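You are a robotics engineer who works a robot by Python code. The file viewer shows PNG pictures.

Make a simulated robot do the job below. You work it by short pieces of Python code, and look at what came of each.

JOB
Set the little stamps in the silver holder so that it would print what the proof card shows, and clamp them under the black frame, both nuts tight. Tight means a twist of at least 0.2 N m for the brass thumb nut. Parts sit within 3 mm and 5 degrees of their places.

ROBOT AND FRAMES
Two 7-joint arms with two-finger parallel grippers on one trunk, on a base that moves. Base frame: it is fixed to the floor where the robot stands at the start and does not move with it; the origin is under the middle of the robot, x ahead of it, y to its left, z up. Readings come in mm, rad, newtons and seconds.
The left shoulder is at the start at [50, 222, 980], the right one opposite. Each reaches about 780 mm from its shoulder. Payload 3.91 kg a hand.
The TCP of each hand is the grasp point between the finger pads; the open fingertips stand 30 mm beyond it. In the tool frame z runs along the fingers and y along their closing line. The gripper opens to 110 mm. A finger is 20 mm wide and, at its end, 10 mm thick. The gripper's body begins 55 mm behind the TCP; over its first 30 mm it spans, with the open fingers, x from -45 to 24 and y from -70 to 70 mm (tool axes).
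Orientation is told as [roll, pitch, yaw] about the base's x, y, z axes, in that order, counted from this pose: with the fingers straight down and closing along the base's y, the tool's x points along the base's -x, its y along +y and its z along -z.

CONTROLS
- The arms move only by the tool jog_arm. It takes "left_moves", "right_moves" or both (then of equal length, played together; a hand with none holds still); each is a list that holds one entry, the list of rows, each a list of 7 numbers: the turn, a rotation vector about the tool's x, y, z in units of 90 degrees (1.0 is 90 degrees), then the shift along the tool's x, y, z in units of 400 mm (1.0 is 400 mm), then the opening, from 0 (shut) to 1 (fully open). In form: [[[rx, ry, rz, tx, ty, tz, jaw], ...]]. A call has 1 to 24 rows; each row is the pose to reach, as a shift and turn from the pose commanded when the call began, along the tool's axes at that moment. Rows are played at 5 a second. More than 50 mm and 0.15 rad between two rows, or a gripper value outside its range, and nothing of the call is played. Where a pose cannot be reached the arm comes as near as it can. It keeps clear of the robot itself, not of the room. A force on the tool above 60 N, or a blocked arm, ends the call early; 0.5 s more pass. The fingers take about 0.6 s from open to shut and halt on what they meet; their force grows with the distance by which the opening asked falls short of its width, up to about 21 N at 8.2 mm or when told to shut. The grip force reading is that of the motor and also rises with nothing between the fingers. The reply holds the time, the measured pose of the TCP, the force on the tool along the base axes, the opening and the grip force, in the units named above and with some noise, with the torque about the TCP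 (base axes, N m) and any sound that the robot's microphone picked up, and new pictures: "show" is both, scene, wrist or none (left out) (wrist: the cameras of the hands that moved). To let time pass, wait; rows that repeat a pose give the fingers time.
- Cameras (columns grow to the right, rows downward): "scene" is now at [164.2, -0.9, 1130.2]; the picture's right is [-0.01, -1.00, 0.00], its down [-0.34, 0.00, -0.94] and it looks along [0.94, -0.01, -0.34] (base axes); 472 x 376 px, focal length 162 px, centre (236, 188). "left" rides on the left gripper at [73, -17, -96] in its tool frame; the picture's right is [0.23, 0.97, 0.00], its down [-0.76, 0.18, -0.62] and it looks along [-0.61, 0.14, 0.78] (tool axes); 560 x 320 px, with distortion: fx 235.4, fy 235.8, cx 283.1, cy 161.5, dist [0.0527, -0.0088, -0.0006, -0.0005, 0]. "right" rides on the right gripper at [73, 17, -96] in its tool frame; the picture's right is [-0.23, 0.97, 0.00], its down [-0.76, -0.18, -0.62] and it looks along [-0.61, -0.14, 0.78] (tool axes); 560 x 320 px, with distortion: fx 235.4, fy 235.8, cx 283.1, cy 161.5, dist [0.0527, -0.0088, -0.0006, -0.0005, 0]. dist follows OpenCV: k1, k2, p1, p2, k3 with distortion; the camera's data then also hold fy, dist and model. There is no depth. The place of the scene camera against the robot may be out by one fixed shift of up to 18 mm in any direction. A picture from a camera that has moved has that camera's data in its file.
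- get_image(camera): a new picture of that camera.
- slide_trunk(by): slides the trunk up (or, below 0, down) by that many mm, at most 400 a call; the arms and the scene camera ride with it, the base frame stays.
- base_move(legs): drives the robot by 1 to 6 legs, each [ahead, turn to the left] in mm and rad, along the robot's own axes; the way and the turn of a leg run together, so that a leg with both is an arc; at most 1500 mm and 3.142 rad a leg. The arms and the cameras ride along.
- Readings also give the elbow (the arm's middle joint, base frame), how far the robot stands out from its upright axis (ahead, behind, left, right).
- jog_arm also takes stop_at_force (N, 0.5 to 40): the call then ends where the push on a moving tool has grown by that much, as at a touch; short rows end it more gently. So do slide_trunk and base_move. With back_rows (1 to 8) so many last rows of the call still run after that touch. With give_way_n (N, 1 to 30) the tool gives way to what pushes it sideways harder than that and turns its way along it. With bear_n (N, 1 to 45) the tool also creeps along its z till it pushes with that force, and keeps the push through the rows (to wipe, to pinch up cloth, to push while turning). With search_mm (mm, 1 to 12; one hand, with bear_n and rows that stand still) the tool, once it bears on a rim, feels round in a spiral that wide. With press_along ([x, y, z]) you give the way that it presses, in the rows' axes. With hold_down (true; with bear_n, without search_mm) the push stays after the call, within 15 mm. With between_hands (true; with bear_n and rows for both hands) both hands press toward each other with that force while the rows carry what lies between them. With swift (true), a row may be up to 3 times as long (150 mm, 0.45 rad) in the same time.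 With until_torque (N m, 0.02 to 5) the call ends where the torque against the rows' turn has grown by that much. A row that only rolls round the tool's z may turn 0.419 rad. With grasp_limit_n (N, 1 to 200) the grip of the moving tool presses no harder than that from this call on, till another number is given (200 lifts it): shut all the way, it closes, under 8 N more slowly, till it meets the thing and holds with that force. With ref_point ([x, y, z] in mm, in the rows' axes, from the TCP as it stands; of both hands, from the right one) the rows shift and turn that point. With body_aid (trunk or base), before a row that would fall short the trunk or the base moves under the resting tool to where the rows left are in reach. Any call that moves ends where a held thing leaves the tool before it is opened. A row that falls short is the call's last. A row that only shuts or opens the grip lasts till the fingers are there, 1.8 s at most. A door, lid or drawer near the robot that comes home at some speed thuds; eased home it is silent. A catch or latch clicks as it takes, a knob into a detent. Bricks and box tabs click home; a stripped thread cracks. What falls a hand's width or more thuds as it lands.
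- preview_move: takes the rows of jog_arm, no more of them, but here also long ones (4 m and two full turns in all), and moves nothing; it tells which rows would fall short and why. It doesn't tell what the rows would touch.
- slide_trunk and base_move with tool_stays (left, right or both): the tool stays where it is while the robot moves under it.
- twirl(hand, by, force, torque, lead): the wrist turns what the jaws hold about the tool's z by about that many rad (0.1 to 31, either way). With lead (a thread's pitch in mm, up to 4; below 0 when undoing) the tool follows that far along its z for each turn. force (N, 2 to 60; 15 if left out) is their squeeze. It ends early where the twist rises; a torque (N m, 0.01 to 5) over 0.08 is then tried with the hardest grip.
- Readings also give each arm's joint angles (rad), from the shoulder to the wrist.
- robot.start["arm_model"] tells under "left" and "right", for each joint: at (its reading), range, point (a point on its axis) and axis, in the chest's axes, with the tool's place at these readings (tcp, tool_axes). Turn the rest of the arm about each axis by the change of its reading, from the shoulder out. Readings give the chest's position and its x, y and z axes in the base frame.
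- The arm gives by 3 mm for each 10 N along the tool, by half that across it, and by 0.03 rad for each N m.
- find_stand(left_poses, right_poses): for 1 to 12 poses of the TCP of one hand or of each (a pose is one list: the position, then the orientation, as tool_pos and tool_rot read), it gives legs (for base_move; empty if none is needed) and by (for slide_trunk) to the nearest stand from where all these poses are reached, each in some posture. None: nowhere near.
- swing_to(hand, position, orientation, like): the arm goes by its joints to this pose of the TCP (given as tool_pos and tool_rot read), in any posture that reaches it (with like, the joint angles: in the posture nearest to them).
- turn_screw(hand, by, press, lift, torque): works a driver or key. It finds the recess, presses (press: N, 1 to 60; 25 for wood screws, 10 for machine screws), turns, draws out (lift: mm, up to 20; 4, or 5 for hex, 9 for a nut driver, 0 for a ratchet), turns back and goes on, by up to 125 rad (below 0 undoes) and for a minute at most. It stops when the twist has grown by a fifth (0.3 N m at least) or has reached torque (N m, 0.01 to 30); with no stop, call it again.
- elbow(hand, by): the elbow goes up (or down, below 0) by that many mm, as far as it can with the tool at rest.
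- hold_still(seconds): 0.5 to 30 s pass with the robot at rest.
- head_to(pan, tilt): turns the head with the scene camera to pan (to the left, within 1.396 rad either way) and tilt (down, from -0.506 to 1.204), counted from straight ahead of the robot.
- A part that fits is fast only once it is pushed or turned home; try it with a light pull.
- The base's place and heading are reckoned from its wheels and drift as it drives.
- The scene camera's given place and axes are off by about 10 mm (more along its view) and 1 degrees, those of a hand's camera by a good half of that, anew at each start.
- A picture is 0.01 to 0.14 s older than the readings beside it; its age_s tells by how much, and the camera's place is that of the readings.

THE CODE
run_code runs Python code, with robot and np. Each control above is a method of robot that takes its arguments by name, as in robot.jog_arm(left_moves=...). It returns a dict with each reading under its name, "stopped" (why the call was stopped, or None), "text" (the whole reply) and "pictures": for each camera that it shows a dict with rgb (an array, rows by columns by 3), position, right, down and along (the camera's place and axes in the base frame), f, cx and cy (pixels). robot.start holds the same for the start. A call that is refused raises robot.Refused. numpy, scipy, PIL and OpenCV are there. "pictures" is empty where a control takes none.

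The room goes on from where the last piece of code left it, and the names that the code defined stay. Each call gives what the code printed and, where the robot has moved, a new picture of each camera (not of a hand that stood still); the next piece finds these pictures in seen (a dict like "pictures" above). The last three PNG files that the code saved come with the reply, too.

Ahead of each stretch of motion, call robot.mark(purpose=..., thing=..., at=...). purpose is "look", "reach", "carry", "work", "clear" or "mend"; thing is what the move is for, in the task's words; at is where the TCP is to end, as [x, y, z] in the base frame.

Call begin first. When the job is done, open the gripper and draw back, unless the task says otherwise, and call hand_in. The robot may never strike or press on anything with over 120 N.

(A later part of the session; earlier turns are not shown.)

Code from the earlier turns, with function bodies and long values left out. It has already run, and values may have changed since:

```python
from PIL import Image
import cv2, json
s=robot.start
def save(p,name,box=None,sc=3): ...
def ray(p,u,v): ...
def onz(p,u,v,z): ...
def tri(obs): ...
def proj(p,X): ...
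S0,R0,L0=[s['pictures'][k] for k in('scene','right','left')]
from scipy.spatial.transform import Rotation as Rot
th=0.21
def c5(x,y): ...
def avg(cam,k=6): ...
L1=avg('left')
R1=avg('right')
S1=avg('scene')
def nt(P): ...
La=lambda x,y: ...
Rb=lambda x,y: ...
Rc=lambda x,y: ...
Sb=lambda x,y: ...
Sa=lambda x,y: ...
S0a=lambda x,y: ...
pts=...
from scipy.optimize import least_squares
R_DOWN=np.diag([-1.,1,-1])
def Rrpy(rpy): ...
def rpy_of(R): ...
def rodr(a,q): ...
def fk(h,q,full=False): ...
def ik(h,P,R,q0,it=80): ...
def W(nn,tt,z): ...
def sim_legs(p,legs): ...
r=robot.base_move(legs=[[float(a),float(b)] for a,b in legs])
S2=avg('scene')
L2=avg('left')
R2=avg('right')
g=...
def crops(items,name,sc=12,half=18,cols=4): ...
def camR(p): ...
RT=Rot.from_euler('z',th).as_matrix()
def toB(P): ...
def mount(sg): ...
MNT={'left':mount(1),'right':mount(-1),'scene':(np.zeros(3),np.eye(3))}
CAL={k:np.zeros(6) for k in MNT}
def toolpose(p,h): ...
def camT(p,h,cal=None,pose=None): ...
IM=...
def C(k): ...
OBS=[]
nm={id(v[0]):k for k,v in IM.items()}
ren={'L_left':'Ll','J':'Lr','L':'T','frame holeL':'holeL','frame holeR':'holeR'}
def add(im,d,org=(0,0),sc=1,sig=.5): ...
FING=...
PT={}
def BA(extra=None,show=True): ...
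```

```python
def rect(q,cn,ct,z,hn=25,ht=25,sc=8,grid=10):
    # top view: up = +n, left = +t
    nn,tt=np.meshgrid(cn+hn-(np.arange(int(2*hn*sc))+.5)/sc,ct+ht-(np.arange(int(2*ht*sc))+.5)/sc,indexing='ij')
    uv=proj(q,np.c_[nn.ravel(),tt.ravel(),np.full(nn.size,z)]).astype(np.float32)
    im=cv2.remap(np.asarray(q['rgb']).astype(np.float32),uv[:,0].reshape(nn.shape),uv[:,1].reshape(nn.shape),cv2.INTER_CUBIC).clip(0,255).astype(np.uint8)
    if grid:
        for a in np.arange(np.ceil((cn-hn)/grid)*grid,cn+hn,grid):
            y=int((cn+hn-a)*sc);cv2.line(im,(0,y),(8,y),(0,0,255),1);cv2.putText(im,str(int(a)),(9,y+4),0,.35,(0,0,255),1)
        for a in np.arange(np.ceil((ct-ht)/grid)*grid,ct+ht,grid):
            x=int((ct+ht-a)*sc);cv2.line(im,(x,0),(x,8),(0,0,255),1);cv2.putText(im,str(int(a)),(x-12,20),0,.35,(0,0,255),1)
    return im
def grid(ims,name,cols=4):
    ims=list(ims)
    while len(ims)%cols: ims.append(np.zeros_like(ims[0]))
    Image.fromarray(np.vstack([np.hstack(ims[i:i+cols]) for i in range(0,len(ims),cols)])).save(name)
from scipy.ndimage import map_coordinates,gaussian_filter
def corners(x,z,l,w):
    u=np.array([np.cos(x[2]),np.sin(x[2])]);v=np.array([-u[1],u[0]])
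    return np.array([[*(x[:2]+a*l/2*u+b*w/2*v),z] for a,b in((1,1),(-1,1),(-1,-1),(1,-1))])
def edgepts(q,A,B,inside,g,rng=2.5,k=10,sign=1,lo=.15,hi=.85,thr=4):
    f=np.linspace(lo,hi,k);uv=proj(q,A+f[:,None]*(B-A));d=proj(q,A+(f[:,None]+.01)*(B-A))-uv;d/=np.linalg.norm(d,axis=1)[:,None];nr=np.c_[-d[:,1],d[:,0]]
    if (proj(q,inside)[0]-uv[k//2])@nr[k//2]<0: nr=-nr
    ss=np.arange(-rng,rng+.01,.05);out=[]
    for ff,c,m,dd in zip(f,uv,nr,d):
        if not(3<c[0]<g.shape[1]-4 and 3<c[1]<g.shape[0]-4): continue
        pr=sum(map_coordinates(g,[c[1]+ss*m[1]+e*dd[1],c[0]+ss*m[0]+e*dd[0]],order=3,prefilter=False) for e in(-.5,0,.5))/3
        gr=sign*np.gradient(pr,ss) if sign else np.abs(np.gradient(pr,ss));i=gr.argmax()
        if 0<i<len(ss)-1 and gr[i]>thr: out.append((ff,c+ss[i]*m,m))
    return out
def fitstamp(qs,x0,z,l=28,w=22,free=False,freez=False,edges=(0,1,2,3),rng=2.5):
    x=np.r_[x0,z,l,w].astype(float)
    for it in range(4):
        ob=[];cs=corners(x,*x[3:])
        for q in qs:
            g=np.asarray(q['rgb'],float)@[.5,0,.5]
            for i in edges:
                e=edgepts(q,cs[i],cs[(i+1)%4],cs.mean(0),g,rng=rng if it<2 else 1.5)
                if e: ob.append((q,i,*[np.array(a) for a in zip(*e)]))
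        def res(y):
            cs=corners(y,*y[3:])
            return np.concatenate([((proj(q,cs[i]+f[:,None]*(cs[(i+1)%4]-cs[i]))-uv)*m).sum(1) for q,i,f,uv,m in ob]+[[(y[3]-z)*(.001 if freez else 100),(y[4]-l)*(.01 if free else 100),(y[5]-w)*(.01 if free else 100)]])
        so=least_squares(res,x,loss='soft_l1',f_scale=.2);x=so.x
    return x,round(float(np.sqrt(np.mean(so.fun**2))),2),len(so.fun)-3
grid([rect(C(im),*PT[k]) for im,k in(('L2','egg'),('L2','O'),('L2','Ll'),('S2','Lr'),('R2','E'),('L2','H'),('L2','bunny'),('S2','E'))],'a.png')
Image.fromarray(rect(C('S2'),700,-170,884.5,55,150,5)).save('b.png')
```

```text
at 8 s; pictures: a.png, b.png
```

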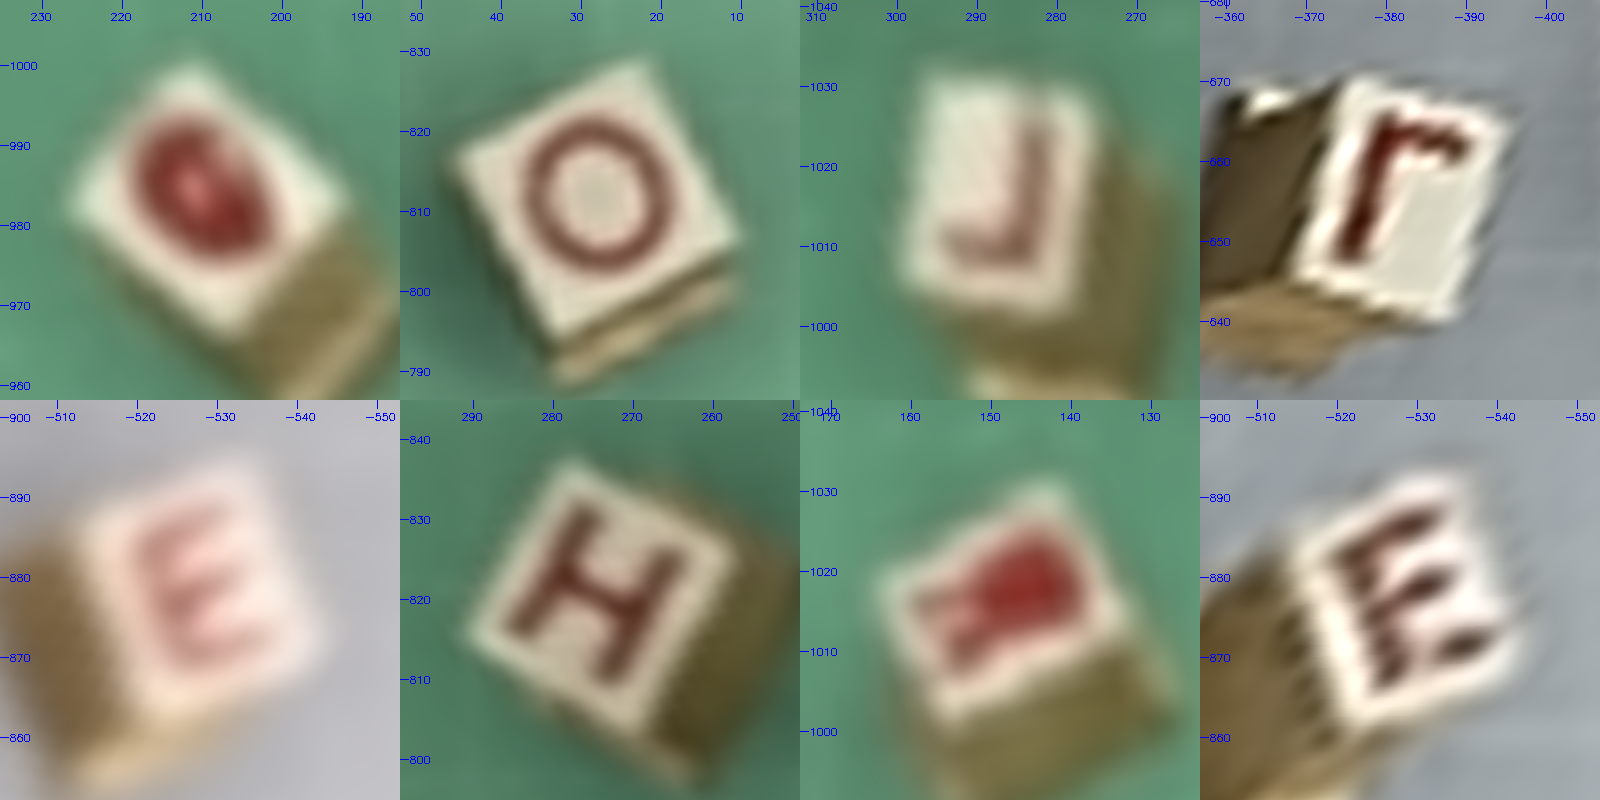

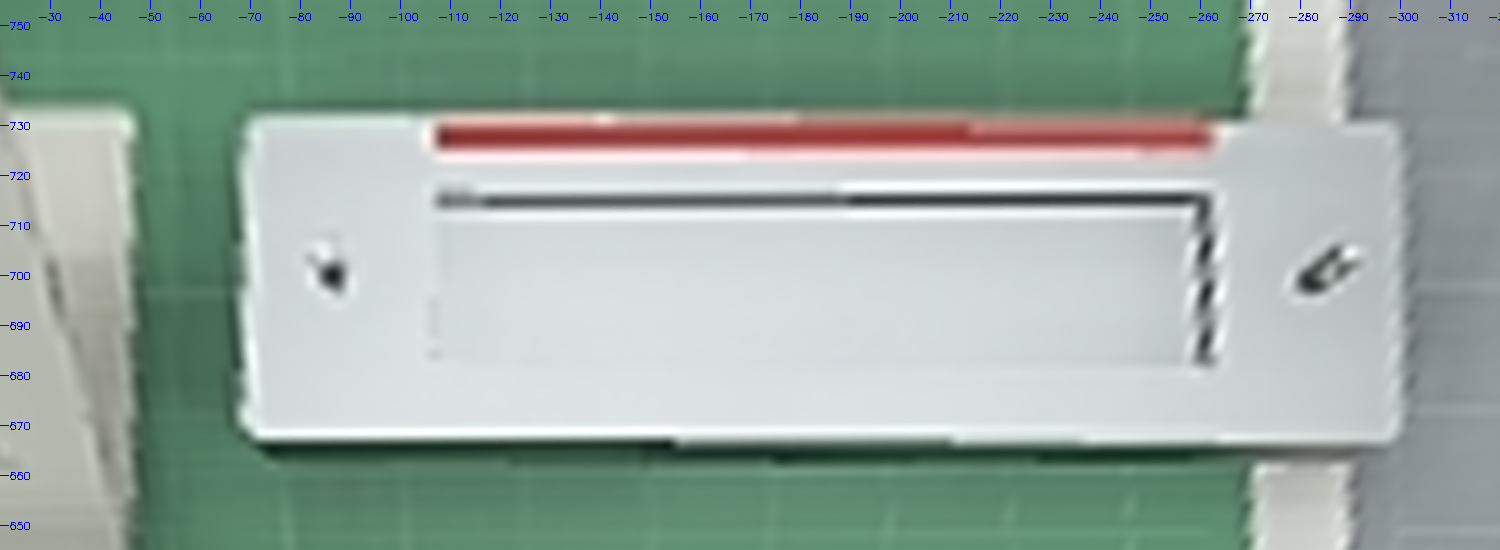

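```python
from scipy.interpolate import PchipInterpolator
from scipy.spatial.transform import Slerp
D=np.pi/180
def Rpsi(psi,tilt=0.): # yaw in table frame; tilt>0 leans the hand away from its camera side (about the closing line)
    return rodr([0,0,1],psi*D)@R_DOWN@rodr([0,1,0],tilt*D)
def now(h): return toolpose(robot.get_image(camera=h)['pictures'][h],h)
def angles(R,near=0):
    y=R[:,1];psi=np.arctan2(-y[0],y[1])/D;psi+=360*np.round((near-psi)/360)
    v=Rot.from_matrix(Rpsi(psi).T@R).as_rotvec()/D;return np.array([psi,v[1],v[0]])
PSI={'left':0.,'right':0.};JAW={'left':110.,'right':110.}
def plan(h,wps,step=45,astep=.135,N=None,ease=.75,smooth=True):
    # wps: (n,t,z,psi,tilt,gap) of the TCP
    P0,R0_=now(h);a=angles(R0_,PSI[h]);W_=np.array([[*P0,a[0],a[1],JAW[h]]]+[list(w) for w in wps],float)
    e0=Rot.from_matrix(Rpsi(a[0],a[1]).T@R0_).as_rotvec()
    cost=lambda d:np.maximum(np.linalg.norm(d[:,:3],axis=1)/step,np.linalg.norm(d[:,3:5],axis=1)*D/astep)
    u=np.r_[0,np.cumsum(np.sqrt(cost(np.diff(W_,axis=0)))+1e-3)];uu=np.linspace(0,u[-1],600)
    X=PchipInterpolator(u,W_)(uu) if smooth else np.array([np.interp(uu,u,w) for w in W_.T]).T
    c=np.r_[0,np.cumsum(cost(np.diff(X,axis=0))+1e-9)]
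    n_=max(2,int(np.ceil(c[-1]+2*ease+.3)));N=max(N or 0,n_)
    v=np.ones(N);v[0]=v[-1]=1-ease*.7
    if N>3: v[1]=v[-2]=1-ease*.3
    f=np.cumsum(v)/v.sum();Y=np.array([np.interp(f*c[-1],c,x) for x in X.T]).T
    return [(P0,R0_,JAW[h],a[0])]+[(y[:3],Rpsi(y[3],y[4])@Rot.from_rotvec(e0*(1-ff)).as_matrix(),y[5],y[3]) for y,ff in zip(Y,f)]
def rows_of(ps):
    P0,R0_=ps[0][:2]
    return [[float(x) for x in np.r_[Rot.from_matrix(R0_.T@R).as_rotvec()/(np.pi/2),R0_.T@(P-P0)/400,np.clip(g/110,0,1)]] for P,R,g,_ in ps[1:]]
def brief(r,hs):
    for h in hs:
        P,R=now(h);a=angles(R,PSI[h]);PSI[h]=a[0]
        print(h,'P',P.round(1),'ang',a.round(2),'F',(RT.T@r[h+'_contact_force']).round(1),'T',(RT.T@r[h+'_torque']).round(2),'gap',r[h+'_finger_gap'],'grip',r[h+'_grip_force'],'q',np.round(r[h+'_joint angles'],2),'elb',(RT.T@r[h+'_elbow']).round(0))
    known=('t:','left_','right_','trunk','robot x','stands','chest','head pan')
    print('t',r['t'],'chest',(RT.T@r['chest position']).round(0),'stopped',r['stopped'],[l for l in r['text'].split('\n') if not l.startswith(known)])
def go(left=None,right=None,preview=False,N=None,pk={},**kw):
    global last
    w={h:x for h,x in(('left',left),('right',right)) if x}
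    N=max(len(plan(h,x,N=N,**pk))-1 for h,x in w.items());ps={h:plan(h,x,N=N,**pk) for h,x in w.items()}
    k=int(np.ceil(N/22));cuts=np.linspace(0,N,k+1).round().astype(int)
    if preview:
        idx=np.linspace(0,N,min(N,24)+1).round().astype(int)
        print(N,robot.preview_move(**{h+'_moves':[rows_of([p[i] for i in idx])] for h,p in ps.items()})['text']);return
    for a,b in zip(cuts[:-1],cuts[1:]):
        last=robot.jog_arm(**{h+'_moves':[rows_of(p[a:b+1])] for h,p in ps.items()},**kw)
        for h,p in ps.items(): JAW[h]=p[b][2];PSI[h]=p[b][3]
        if last['stopped']: break
    brief(last,w);return last
def tcp_for(tip,psi,tilt): return np.array(tip,float)-30*Rpsi(psi,tilt)[:,2]
def wp(tip,psi,tilt,gap): return (*tcp_for(tip,psi,tilt),psi,tilt,gap)
print(Rpsi(-90,10),now('left'),now('right'))
ST={}
for k,ims,ph in(('egg',['L2'],42),('O',['L2'],27),('Ll',['L2'],-8),('Lr',['S2'],165),('E',['R2','S2'],200),('H',['L2'],-30),('bunny',['L2'],118)):
    x,e,m=fitstamp([C(i) for i in ims],[*PT[k][:2],ph*D],893.5,26,22,free=True,rng=1.5);ST[k]=x[:3];print(k,x,x[2]/D,e,m)
go(left=[(925,178,1070,0,0,70)],right=[(655,-382,1090,75,0,70)],preview=True)
for tl in(0,10): go(left=[(925,178,1070,0,0,70),wp((1016,287,881),-98,tl,50)],preview=True)
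go(left=[(925,178,1070,0,0,70),wp((983,210,881),132,10,50)],preview=True)
```

```text
[[-0.     1.    -0.   ]
 [ 0.985  0.     0.174]
 [ 0.174  0.    -0.985]] (array([ 778.112,   65.016, 1365.669]), array([[-1.   , -0.007,  0.   ],
       [-0.007,  1.   , -0.   ],
       [-0.   , -0.   , -1.   ]])) (array([ 749.366, -230.373, 1444.242]), array([[-1.   , -0.004,  0.   ],
       [-0.004,  1.   ,  0.002],
       [-0.   ,  0.002, -1.   ]]))
egg [983.658 209.619   0.865 893.5    27.869  24.112] 49.559813203736084 0.1 40
O [811.858  28.008   0.506 893.5    26.201  26.376] 29.019623112479977 0.06 40
Ll [1016.579  287.232   -0.147  893.5     27.593   21.476] -8.441460264351587 0.07 40
Lr [ 655.239 -381.729    2.867  893.5     26.635   20.59 ] 164.28931919565153 0.1 40
E [ 878.023 -527.86     3.49   893.5     28.2     24.788] 199.96341047964944 0.17 80
H [820.492 274.436  -0.504 893.5    26.622  25.205] -28.87113789285079 0.05 40
bunny [1016.085  148.672    2.068  893.5     27.845   21.322] 118.4759106177524 0.11 40
12 right hand would fall short: row 11, 12 (row 11: joint 4, 7 at its end (1 is at the shoulder); short by 30.0 mm and 0.105 rad; the last pose is in reach with the trunk moved by -100.0 mm; with body_aid the robot looks for a place from which the rows are in reach)
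23 every row is in reach
23 every row is in reach
28 every row is in reach
at 8 s; pictures: scene
```

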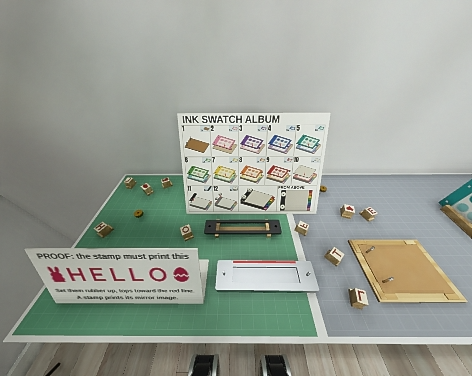

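```python
robot.mark(purpose='reach',thing='egg stamp',at=toB((983,210,911)))
go(left=[(945,190,1040,0,0,64)])
def shot(name,h,k=4):
    IM[name]=(avg(h,k),h,1);return C(name)
q=shot('L3','left');shot('S3','scene');shot('R3','right')
grid([rect(q,*PT[k],sc=9) for k in('egg','Ll','bunny')],'a.png',3)
save(IM['S3'][0],'b.png',(30,60,250,240),6)
save(IM['R3'][0],'c.png',(380,0,560,160),6)
```

```text
left P [ 947.8  189.8 1039.2] ang [0.22 0.2  0.13] F [-0.4 -0.2 -0.1] T [-0.03  0.01 -0.01] gap 63.4 grip 0.0 q [ 1.89  0.79 -2.07  1.34  1.86 -1.37  0.46] elb [ 687.  297. 1280.]
t 11.0 chest [ 424. -127. 1219.] stopped None ["left joints allow a turn about the tool's z of: [3.491, -2.618]"]
at 11 s; pictures: scene, left, a.png, b.png, c.png
```

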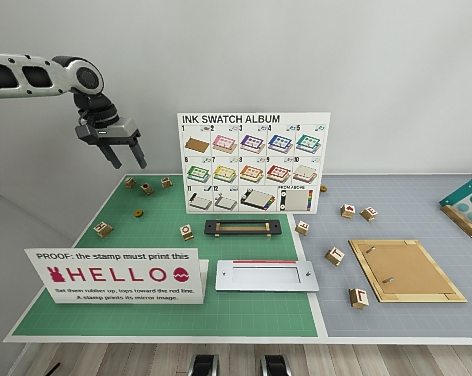

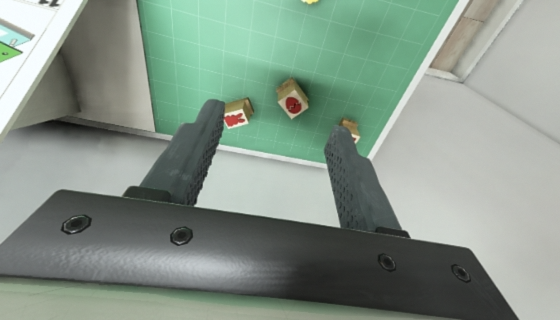

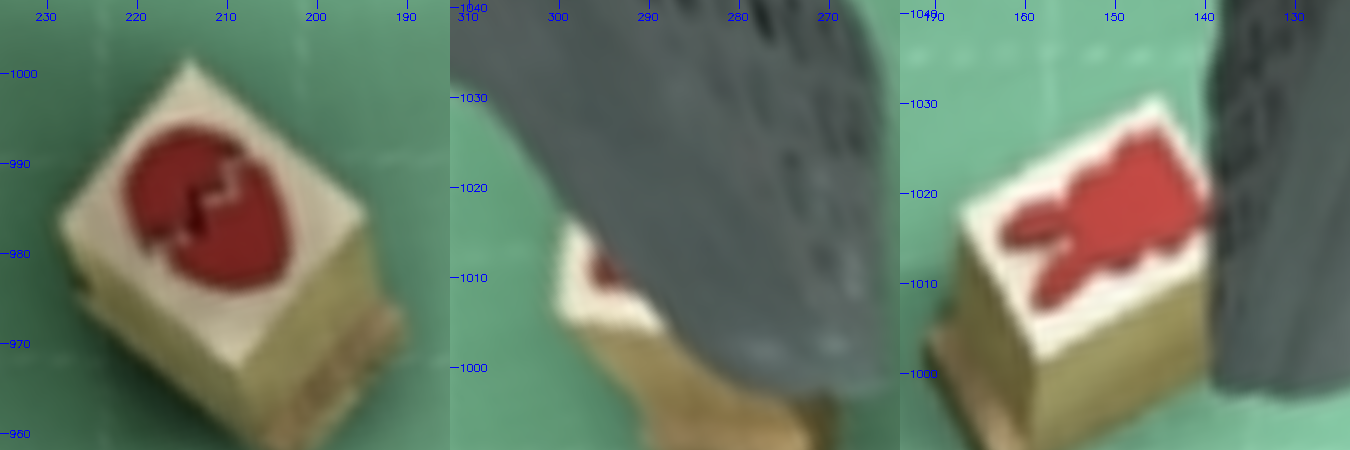

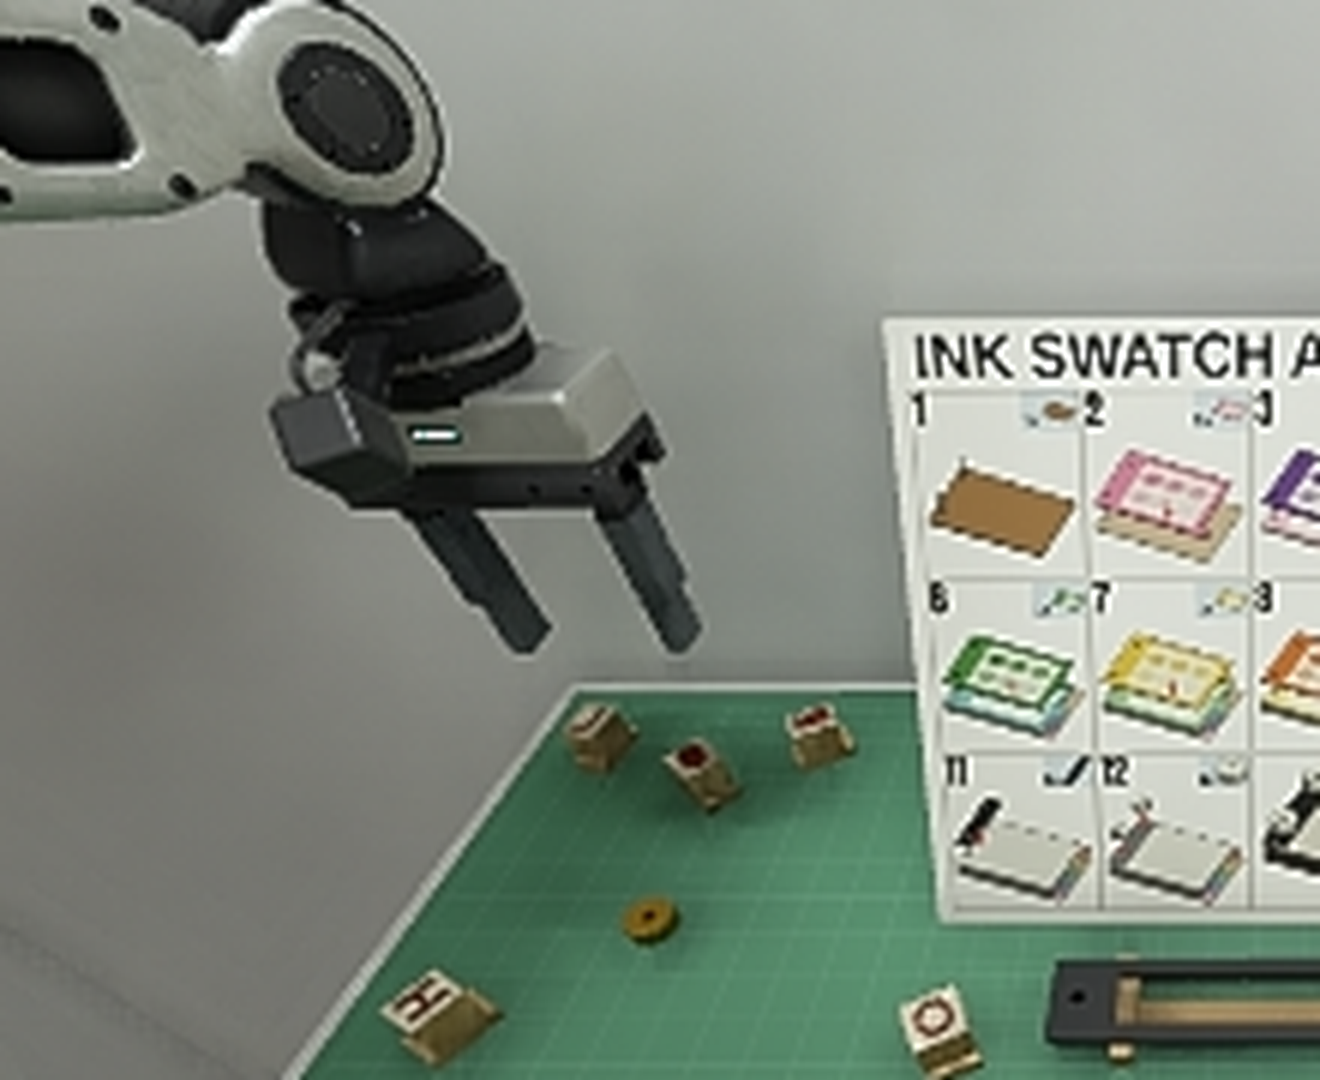

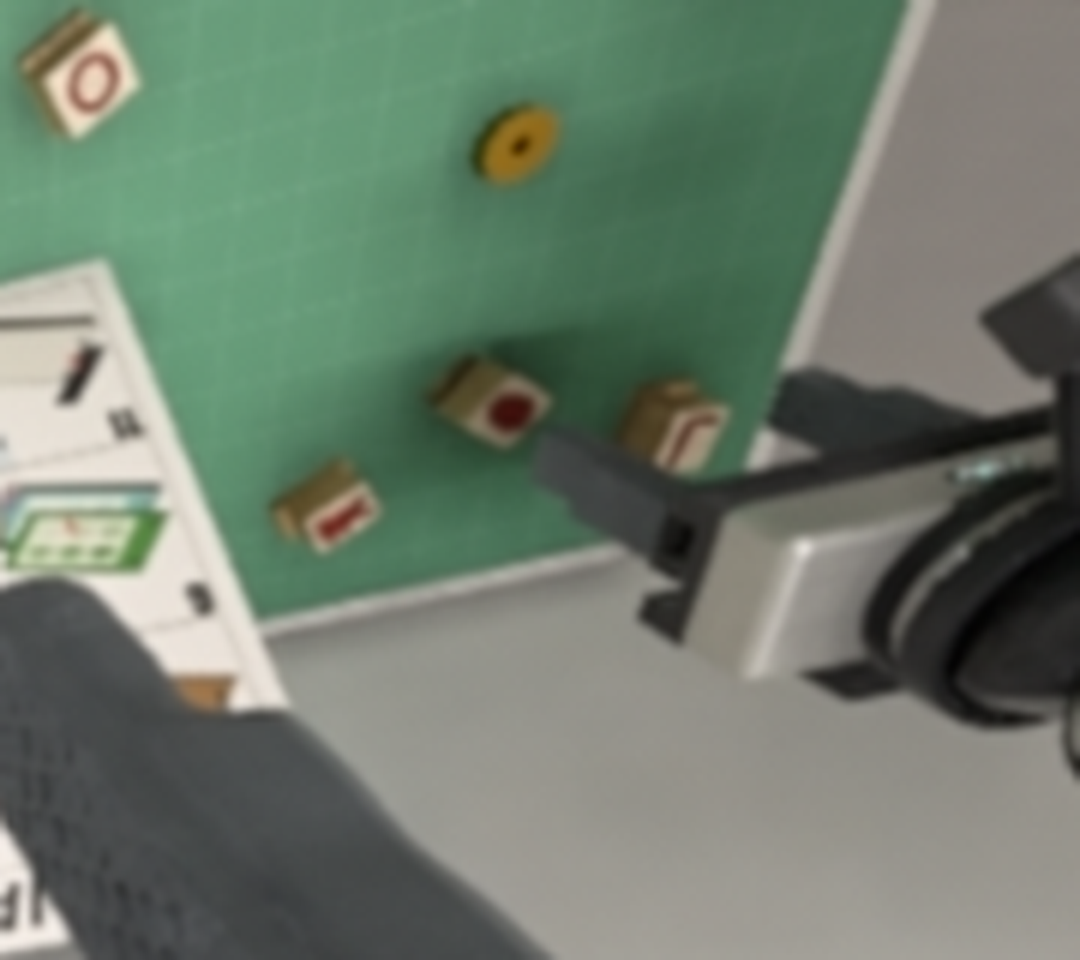

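```python
x,e,m=fitstamp([C('L3')],[984,211.5,219*D],893.5,26,22,free=True);print(x,x[2]/D,e,m)
go(left=[(968,212,1000,65,5,56),wp((984,211,893.5+22),129,10,50)])
q=shot('L4','left');shot('S4','scene');shot('R4','right')
grid([rect(q,*PT[k],sc=9) for k in('egg','Ll','nutL','H')],'a.png',4)
save(IM['L4'][0],'b.png',(140,0,440,220),5)
```

```text
[984.239 211.825   4.019 893.5    25.772  22.981] 230.2443786364377 0.08 38
left P [979.  215.8 947. ] ang [129.1    9.9    0.02] F [0.3 0.  0.5] T [-0.01 -0.03 -0.01] gap 51.7 grip 0.1 q [ 1.71  0.77 -2.17  1.14  2.   -1.03  2.47] elb [ 696.  295. 1239.]
t 15.2 chest [ 424. -127. 1220.] stopped None ["left joints allow a turn about the tool's z of: [5.411, -0.524]"]
at 15 s; pictures: scene, left, a.png, b.png
```

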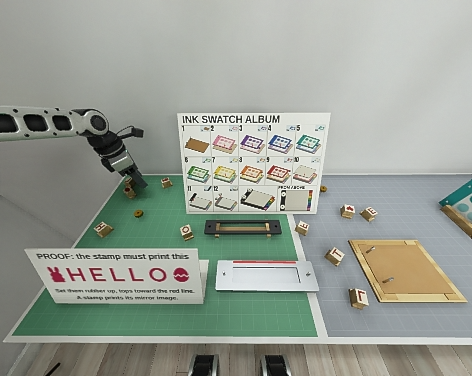

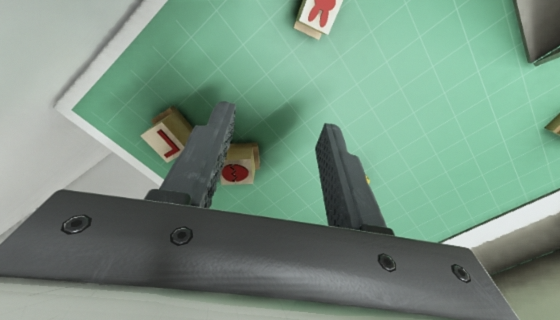

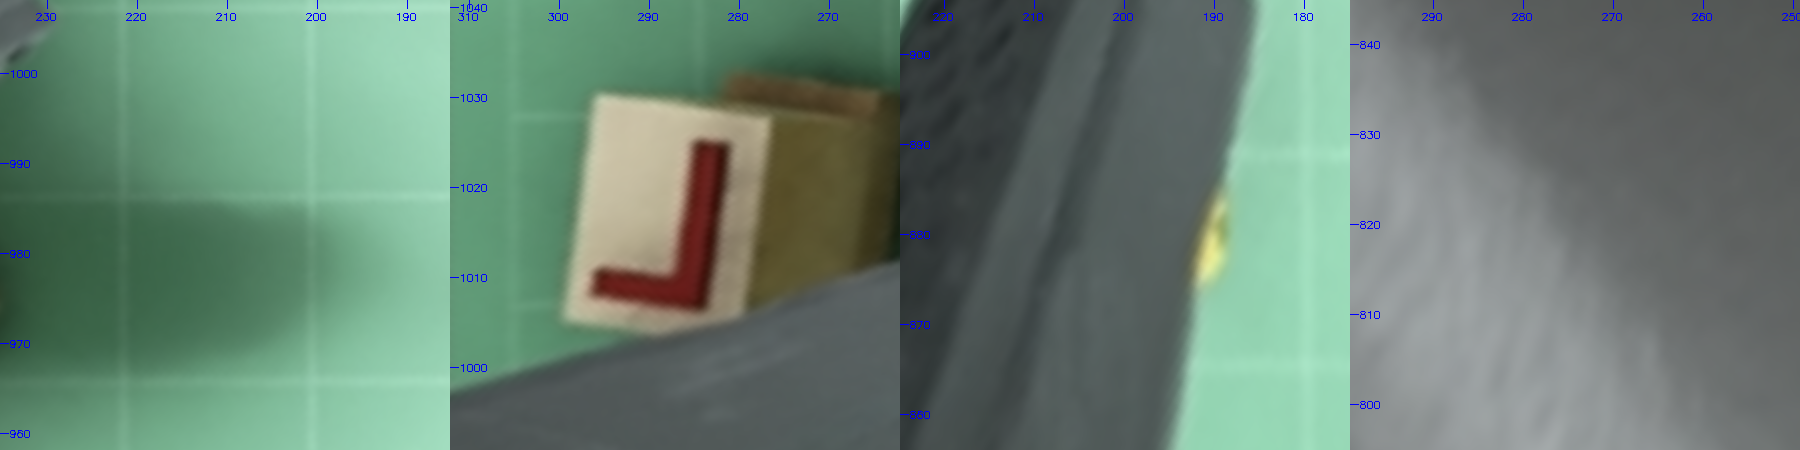

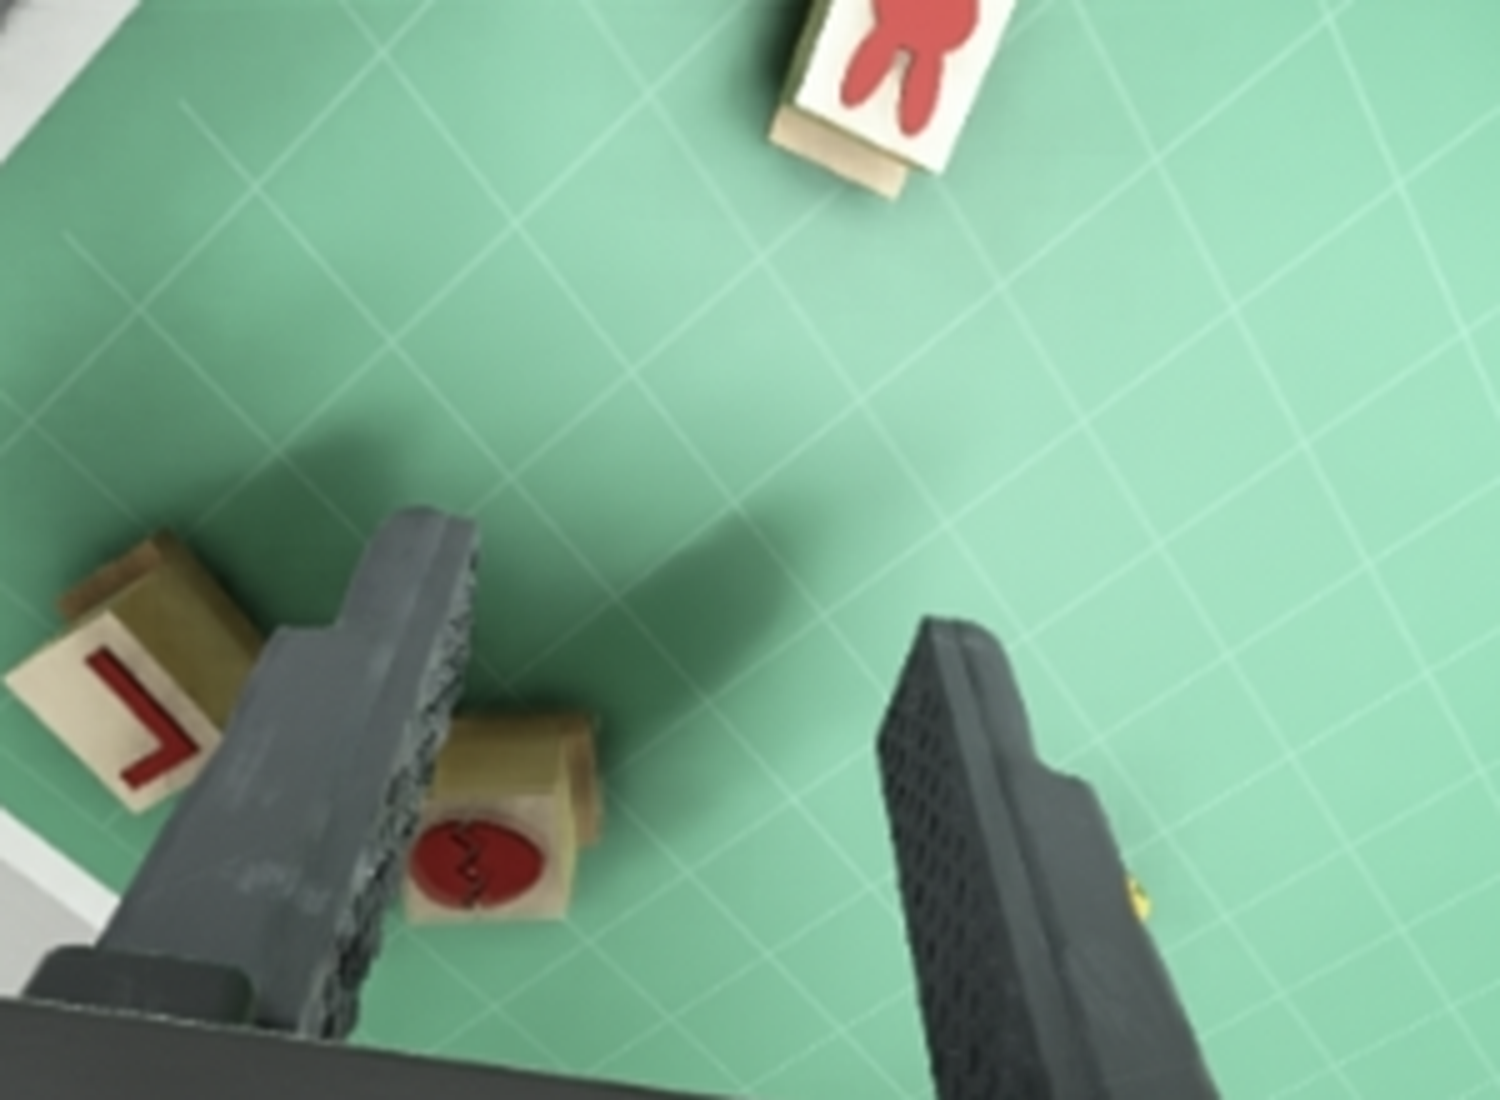

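```python
Pe=onz(q,236.5,171,893.7);print(Pe)
grid([rect(q,*Pe,sc=9),rect(q,*PT['bunny'],sc=9),rect(C('S4'),*Pe,sc=9),rect(C('R4'),*Pe,sc=9)],'a.png',4)
save(IM['S4'][0],'b.png',(60,100,200,240),7)
save(IM['R4'][0],'c.png',(380,0,560,160),6)
print(fitstamp([C('L4')],[1016.5,288,-8*D],893.5,26,20,free=True))
```

```text
[966.943 265.084 893.7  ]
(array([1016.512,  288.12 ,   -0.144,  893.5  ,   25.64 ,   19.779]), 0.25, 38)
at 15 s; pictures: a.png, b.png, c.png
```

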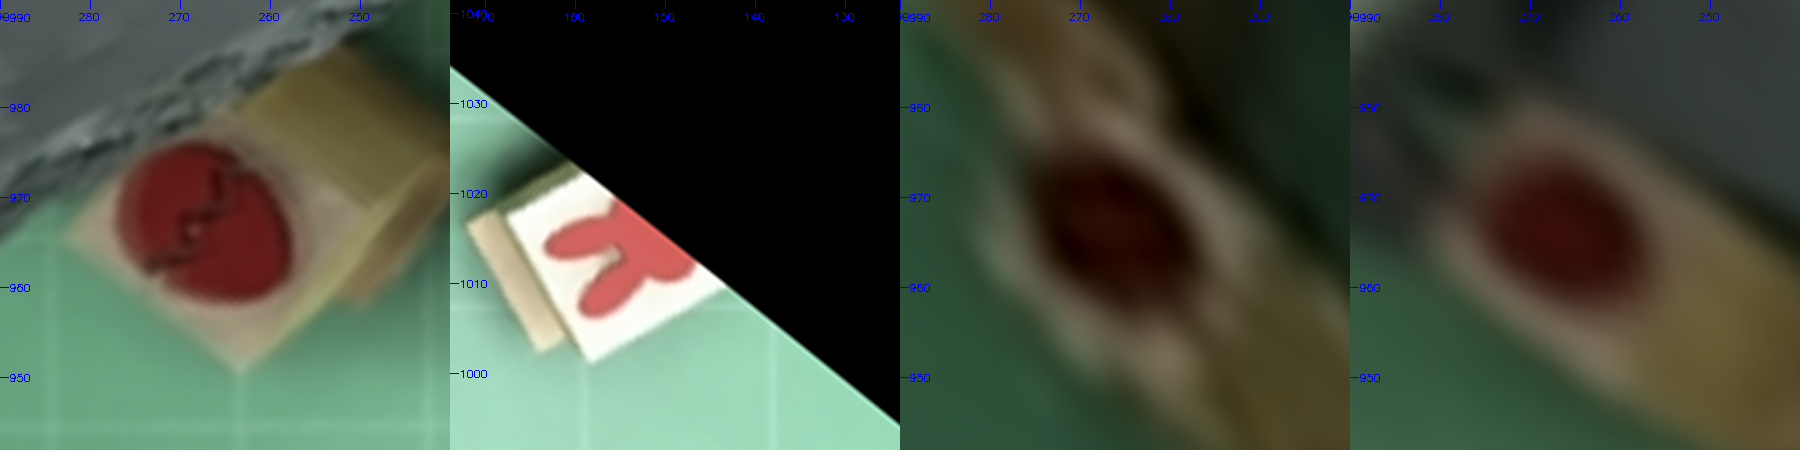

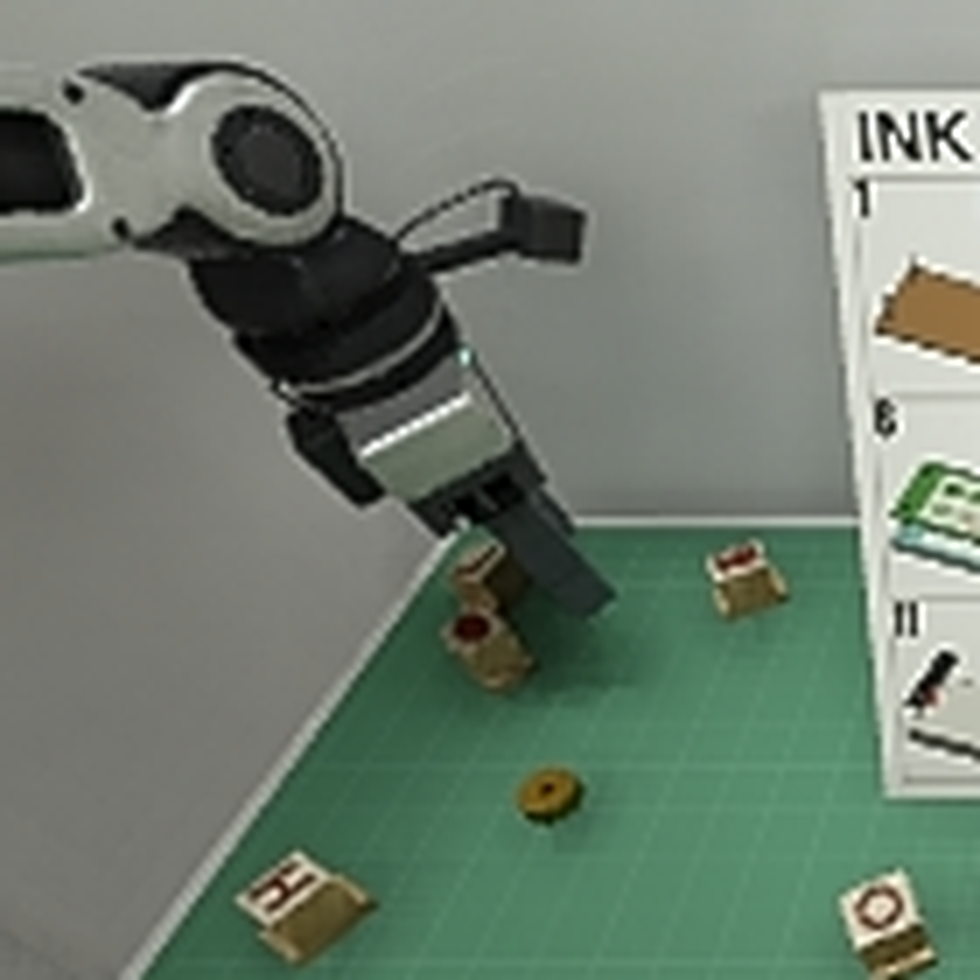

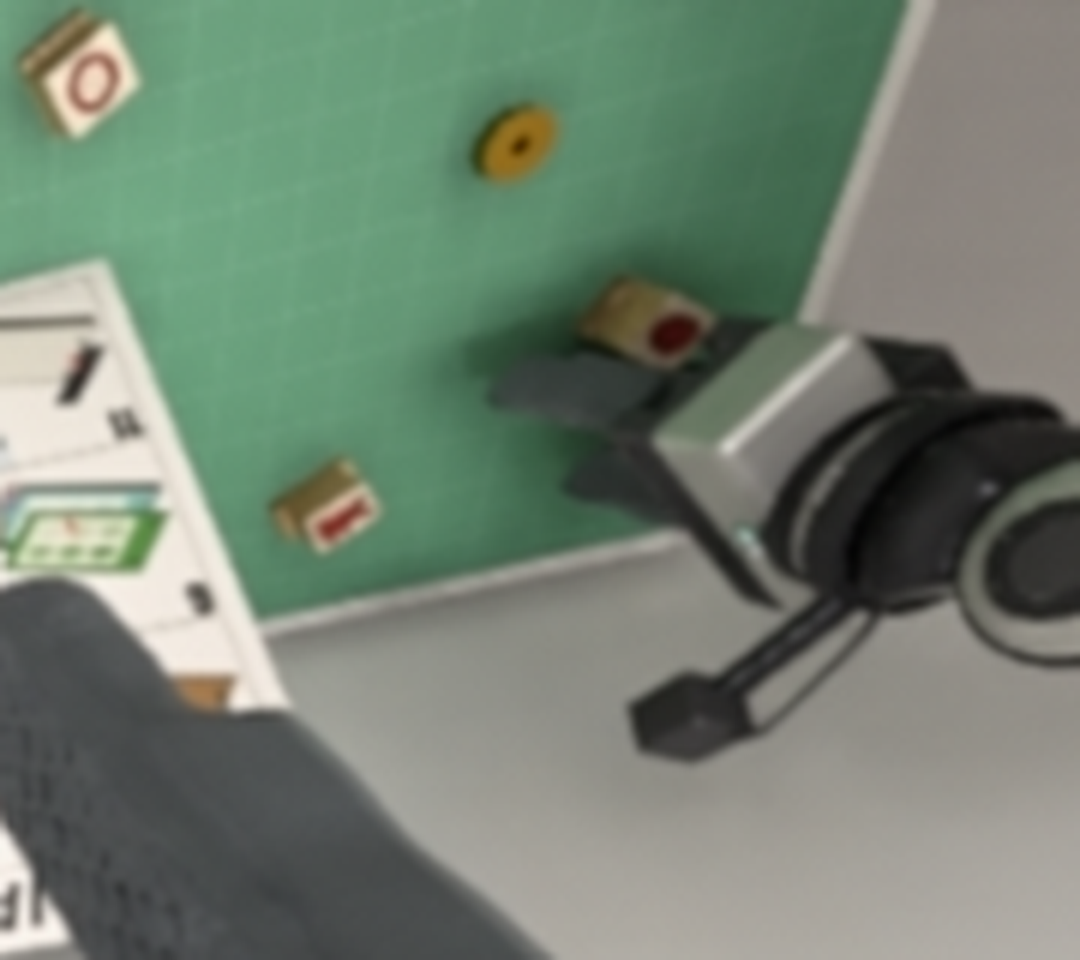

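```python
robot.mark(purpose='reach',thing='egg stamp',at=toB((966,265.5,911)))
go(left=[wp((966,265.5,893.5+14),140,10,44)])
q=shot('L5','left')
print(fitstamp([q],[966,265.5,230*D],893.5,26,23,free=True))
save(IM['L5'][0],'b.png',(190,50,380,200),8)
```

```text
left P [962.9 270.6 937.6] ang [139.65  10.28   0.35] F [-0.2 -0.1  0.7] T [-0.01 -0.01  0.  ] gap 43.7 grip 0.0 q [ 1.7   0.89 -2.18  1.17  1.97 -0.99  2.57] elb [ 675.  320. 1234.]
t 16.5 chest [ 424. -127. 1220.] stopped None ["left joints allow a turn about the tool's z of: [5.585, -0.524]"]
(array([946.142, 255.36 ,   2.659, 893.5  ,  23.199,  69.86 ]), 0.39, 14)
at 16 s; pictures: scene, left, b.png
```

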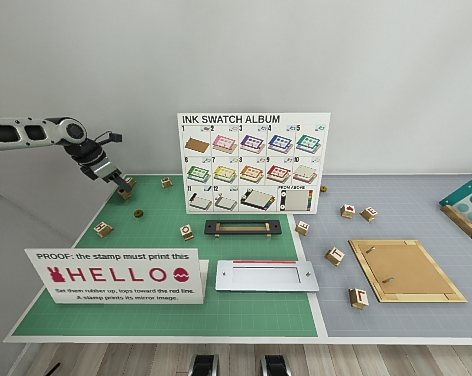

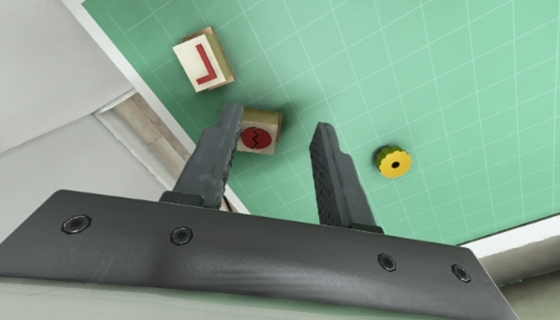

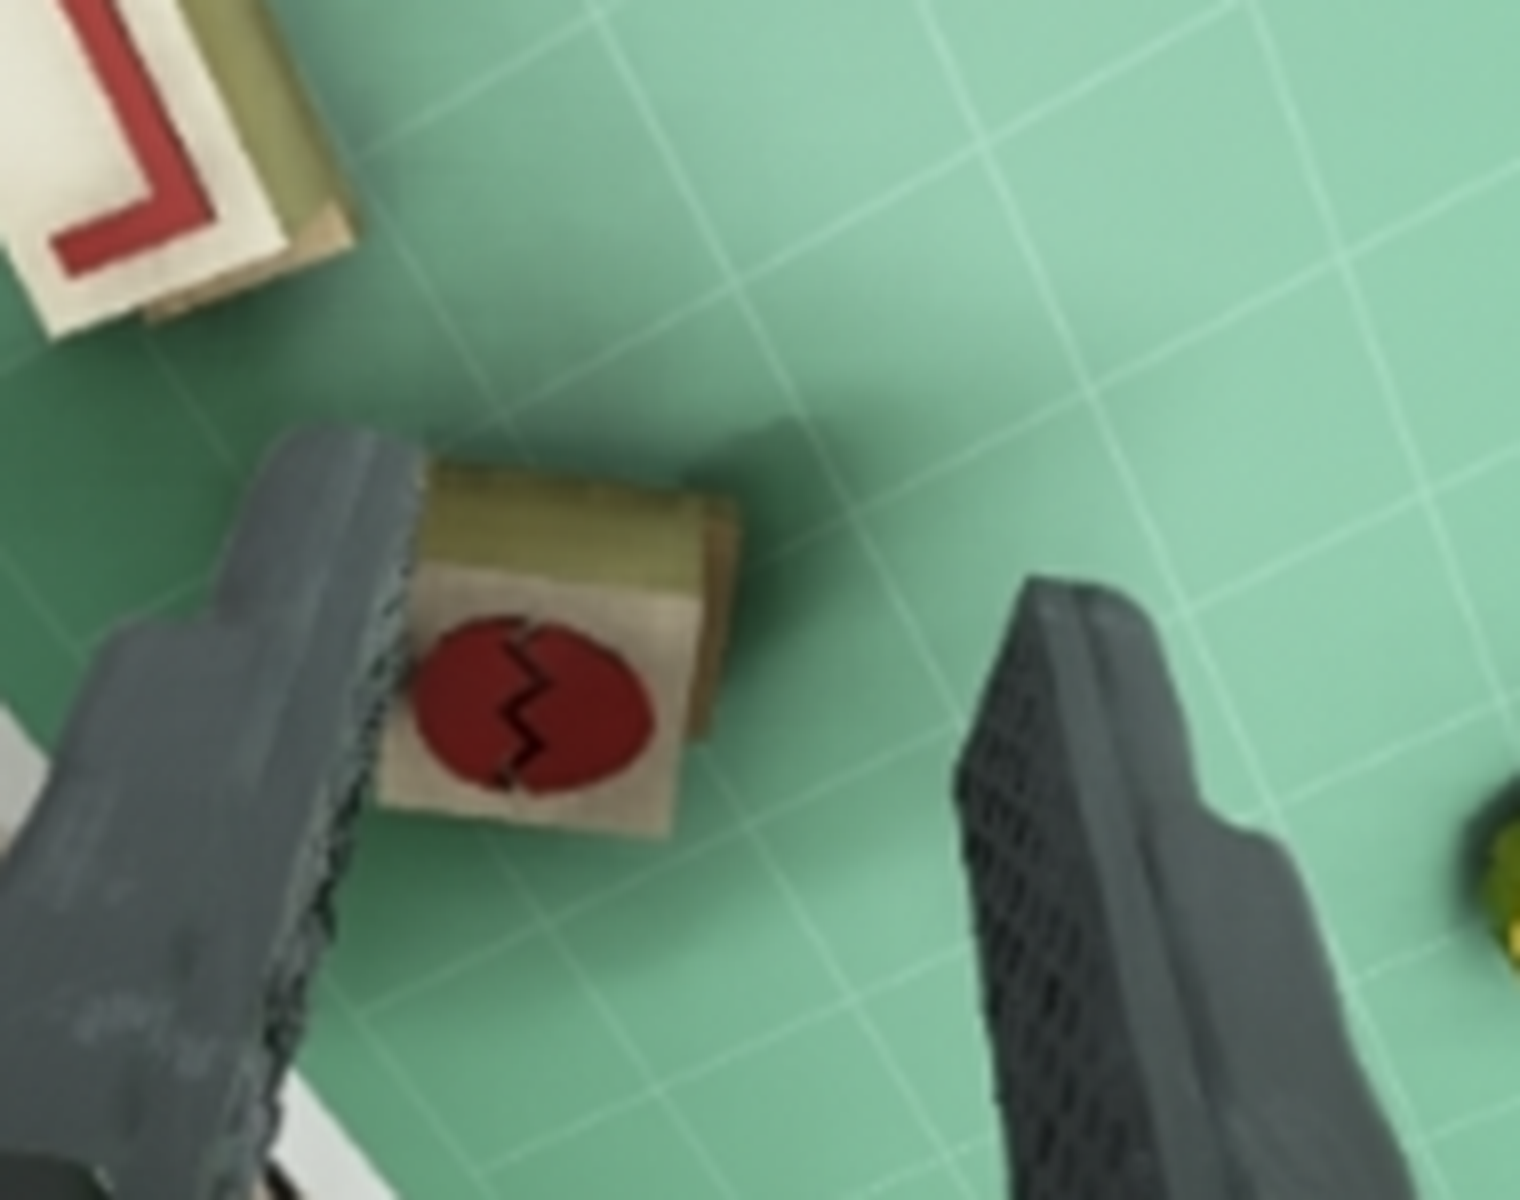

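```python
Pe=onz(q,256.5,137,893.7);print(Pe)
import time
shot('S5','scene');shot('R5','right');q2=shot('L5b','left')
grid([rect(c,966,275,893.7,35,35,sc=6) for c in(C('L4'),q,q2,C('S5'))],'a.png',4)
print(fitstamp([q],[*Pe[:2],230*D],893.5,26,23,edges=(0,2,3)),fitstamp([q2],[*Pe[:2],230*D],893.5,26,23,edges=(0,2,3)))
print(fitstamp([q],[1016.5,288,-8*D],893.5,26,20,free=True))
```

```text
[962.882 285.662 893.7  ]
(array([962.54 , 286.066,   4.076, 893.5  ,  26.   ,  23.   ]), 0.18, 30) (array([962.538, 286.068,   4.076, 893.5  ,  26.   ,  23.   ]), 0.19, 30)
(array([1016.202,  285.809,   -0.149,  893.5  ,   25.587,   18.404]), 0.07, 28)
at 16 s; pictures: a.png
```

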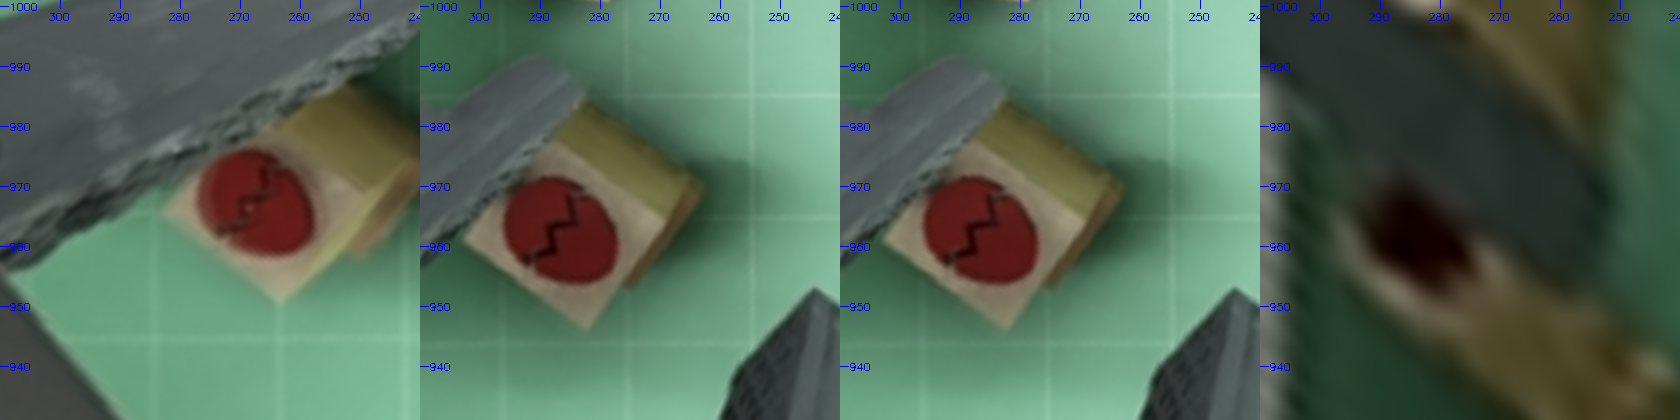

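```python
r=robot.hold_still(seconds=0.5);brief(r,['left'])
q=shot('L6','left')
print(fitstamp([q],[962.5,286,233*D],893.5,26,23,edges=(0,2,3)))
grid([rect(c,966,275,893.7,35,35,sc=6) for c in(C('L5'),q)],'a.png',2)
```

```text
left P [962.9 270.3 937.6] ang [139.6   10.23   0.36] F [ 0.1 -0.9 -0.3] T [ 0.03 -0.01 -0.01] gap 43.7 grip 0.1 q [ 1.7   0.89 -2.18  1.17  1.97 -0.99  2.57] elb [ 675.  320. 1234.]
t 17.0 chest [ 424. -127. 1220.] stopped None []
(array([962.545, 286.006,   4.08 , 893.5  ,  26.   ,  23.   ]), 0.18, 30)
at 17 s; pictures: scene, a.png
```

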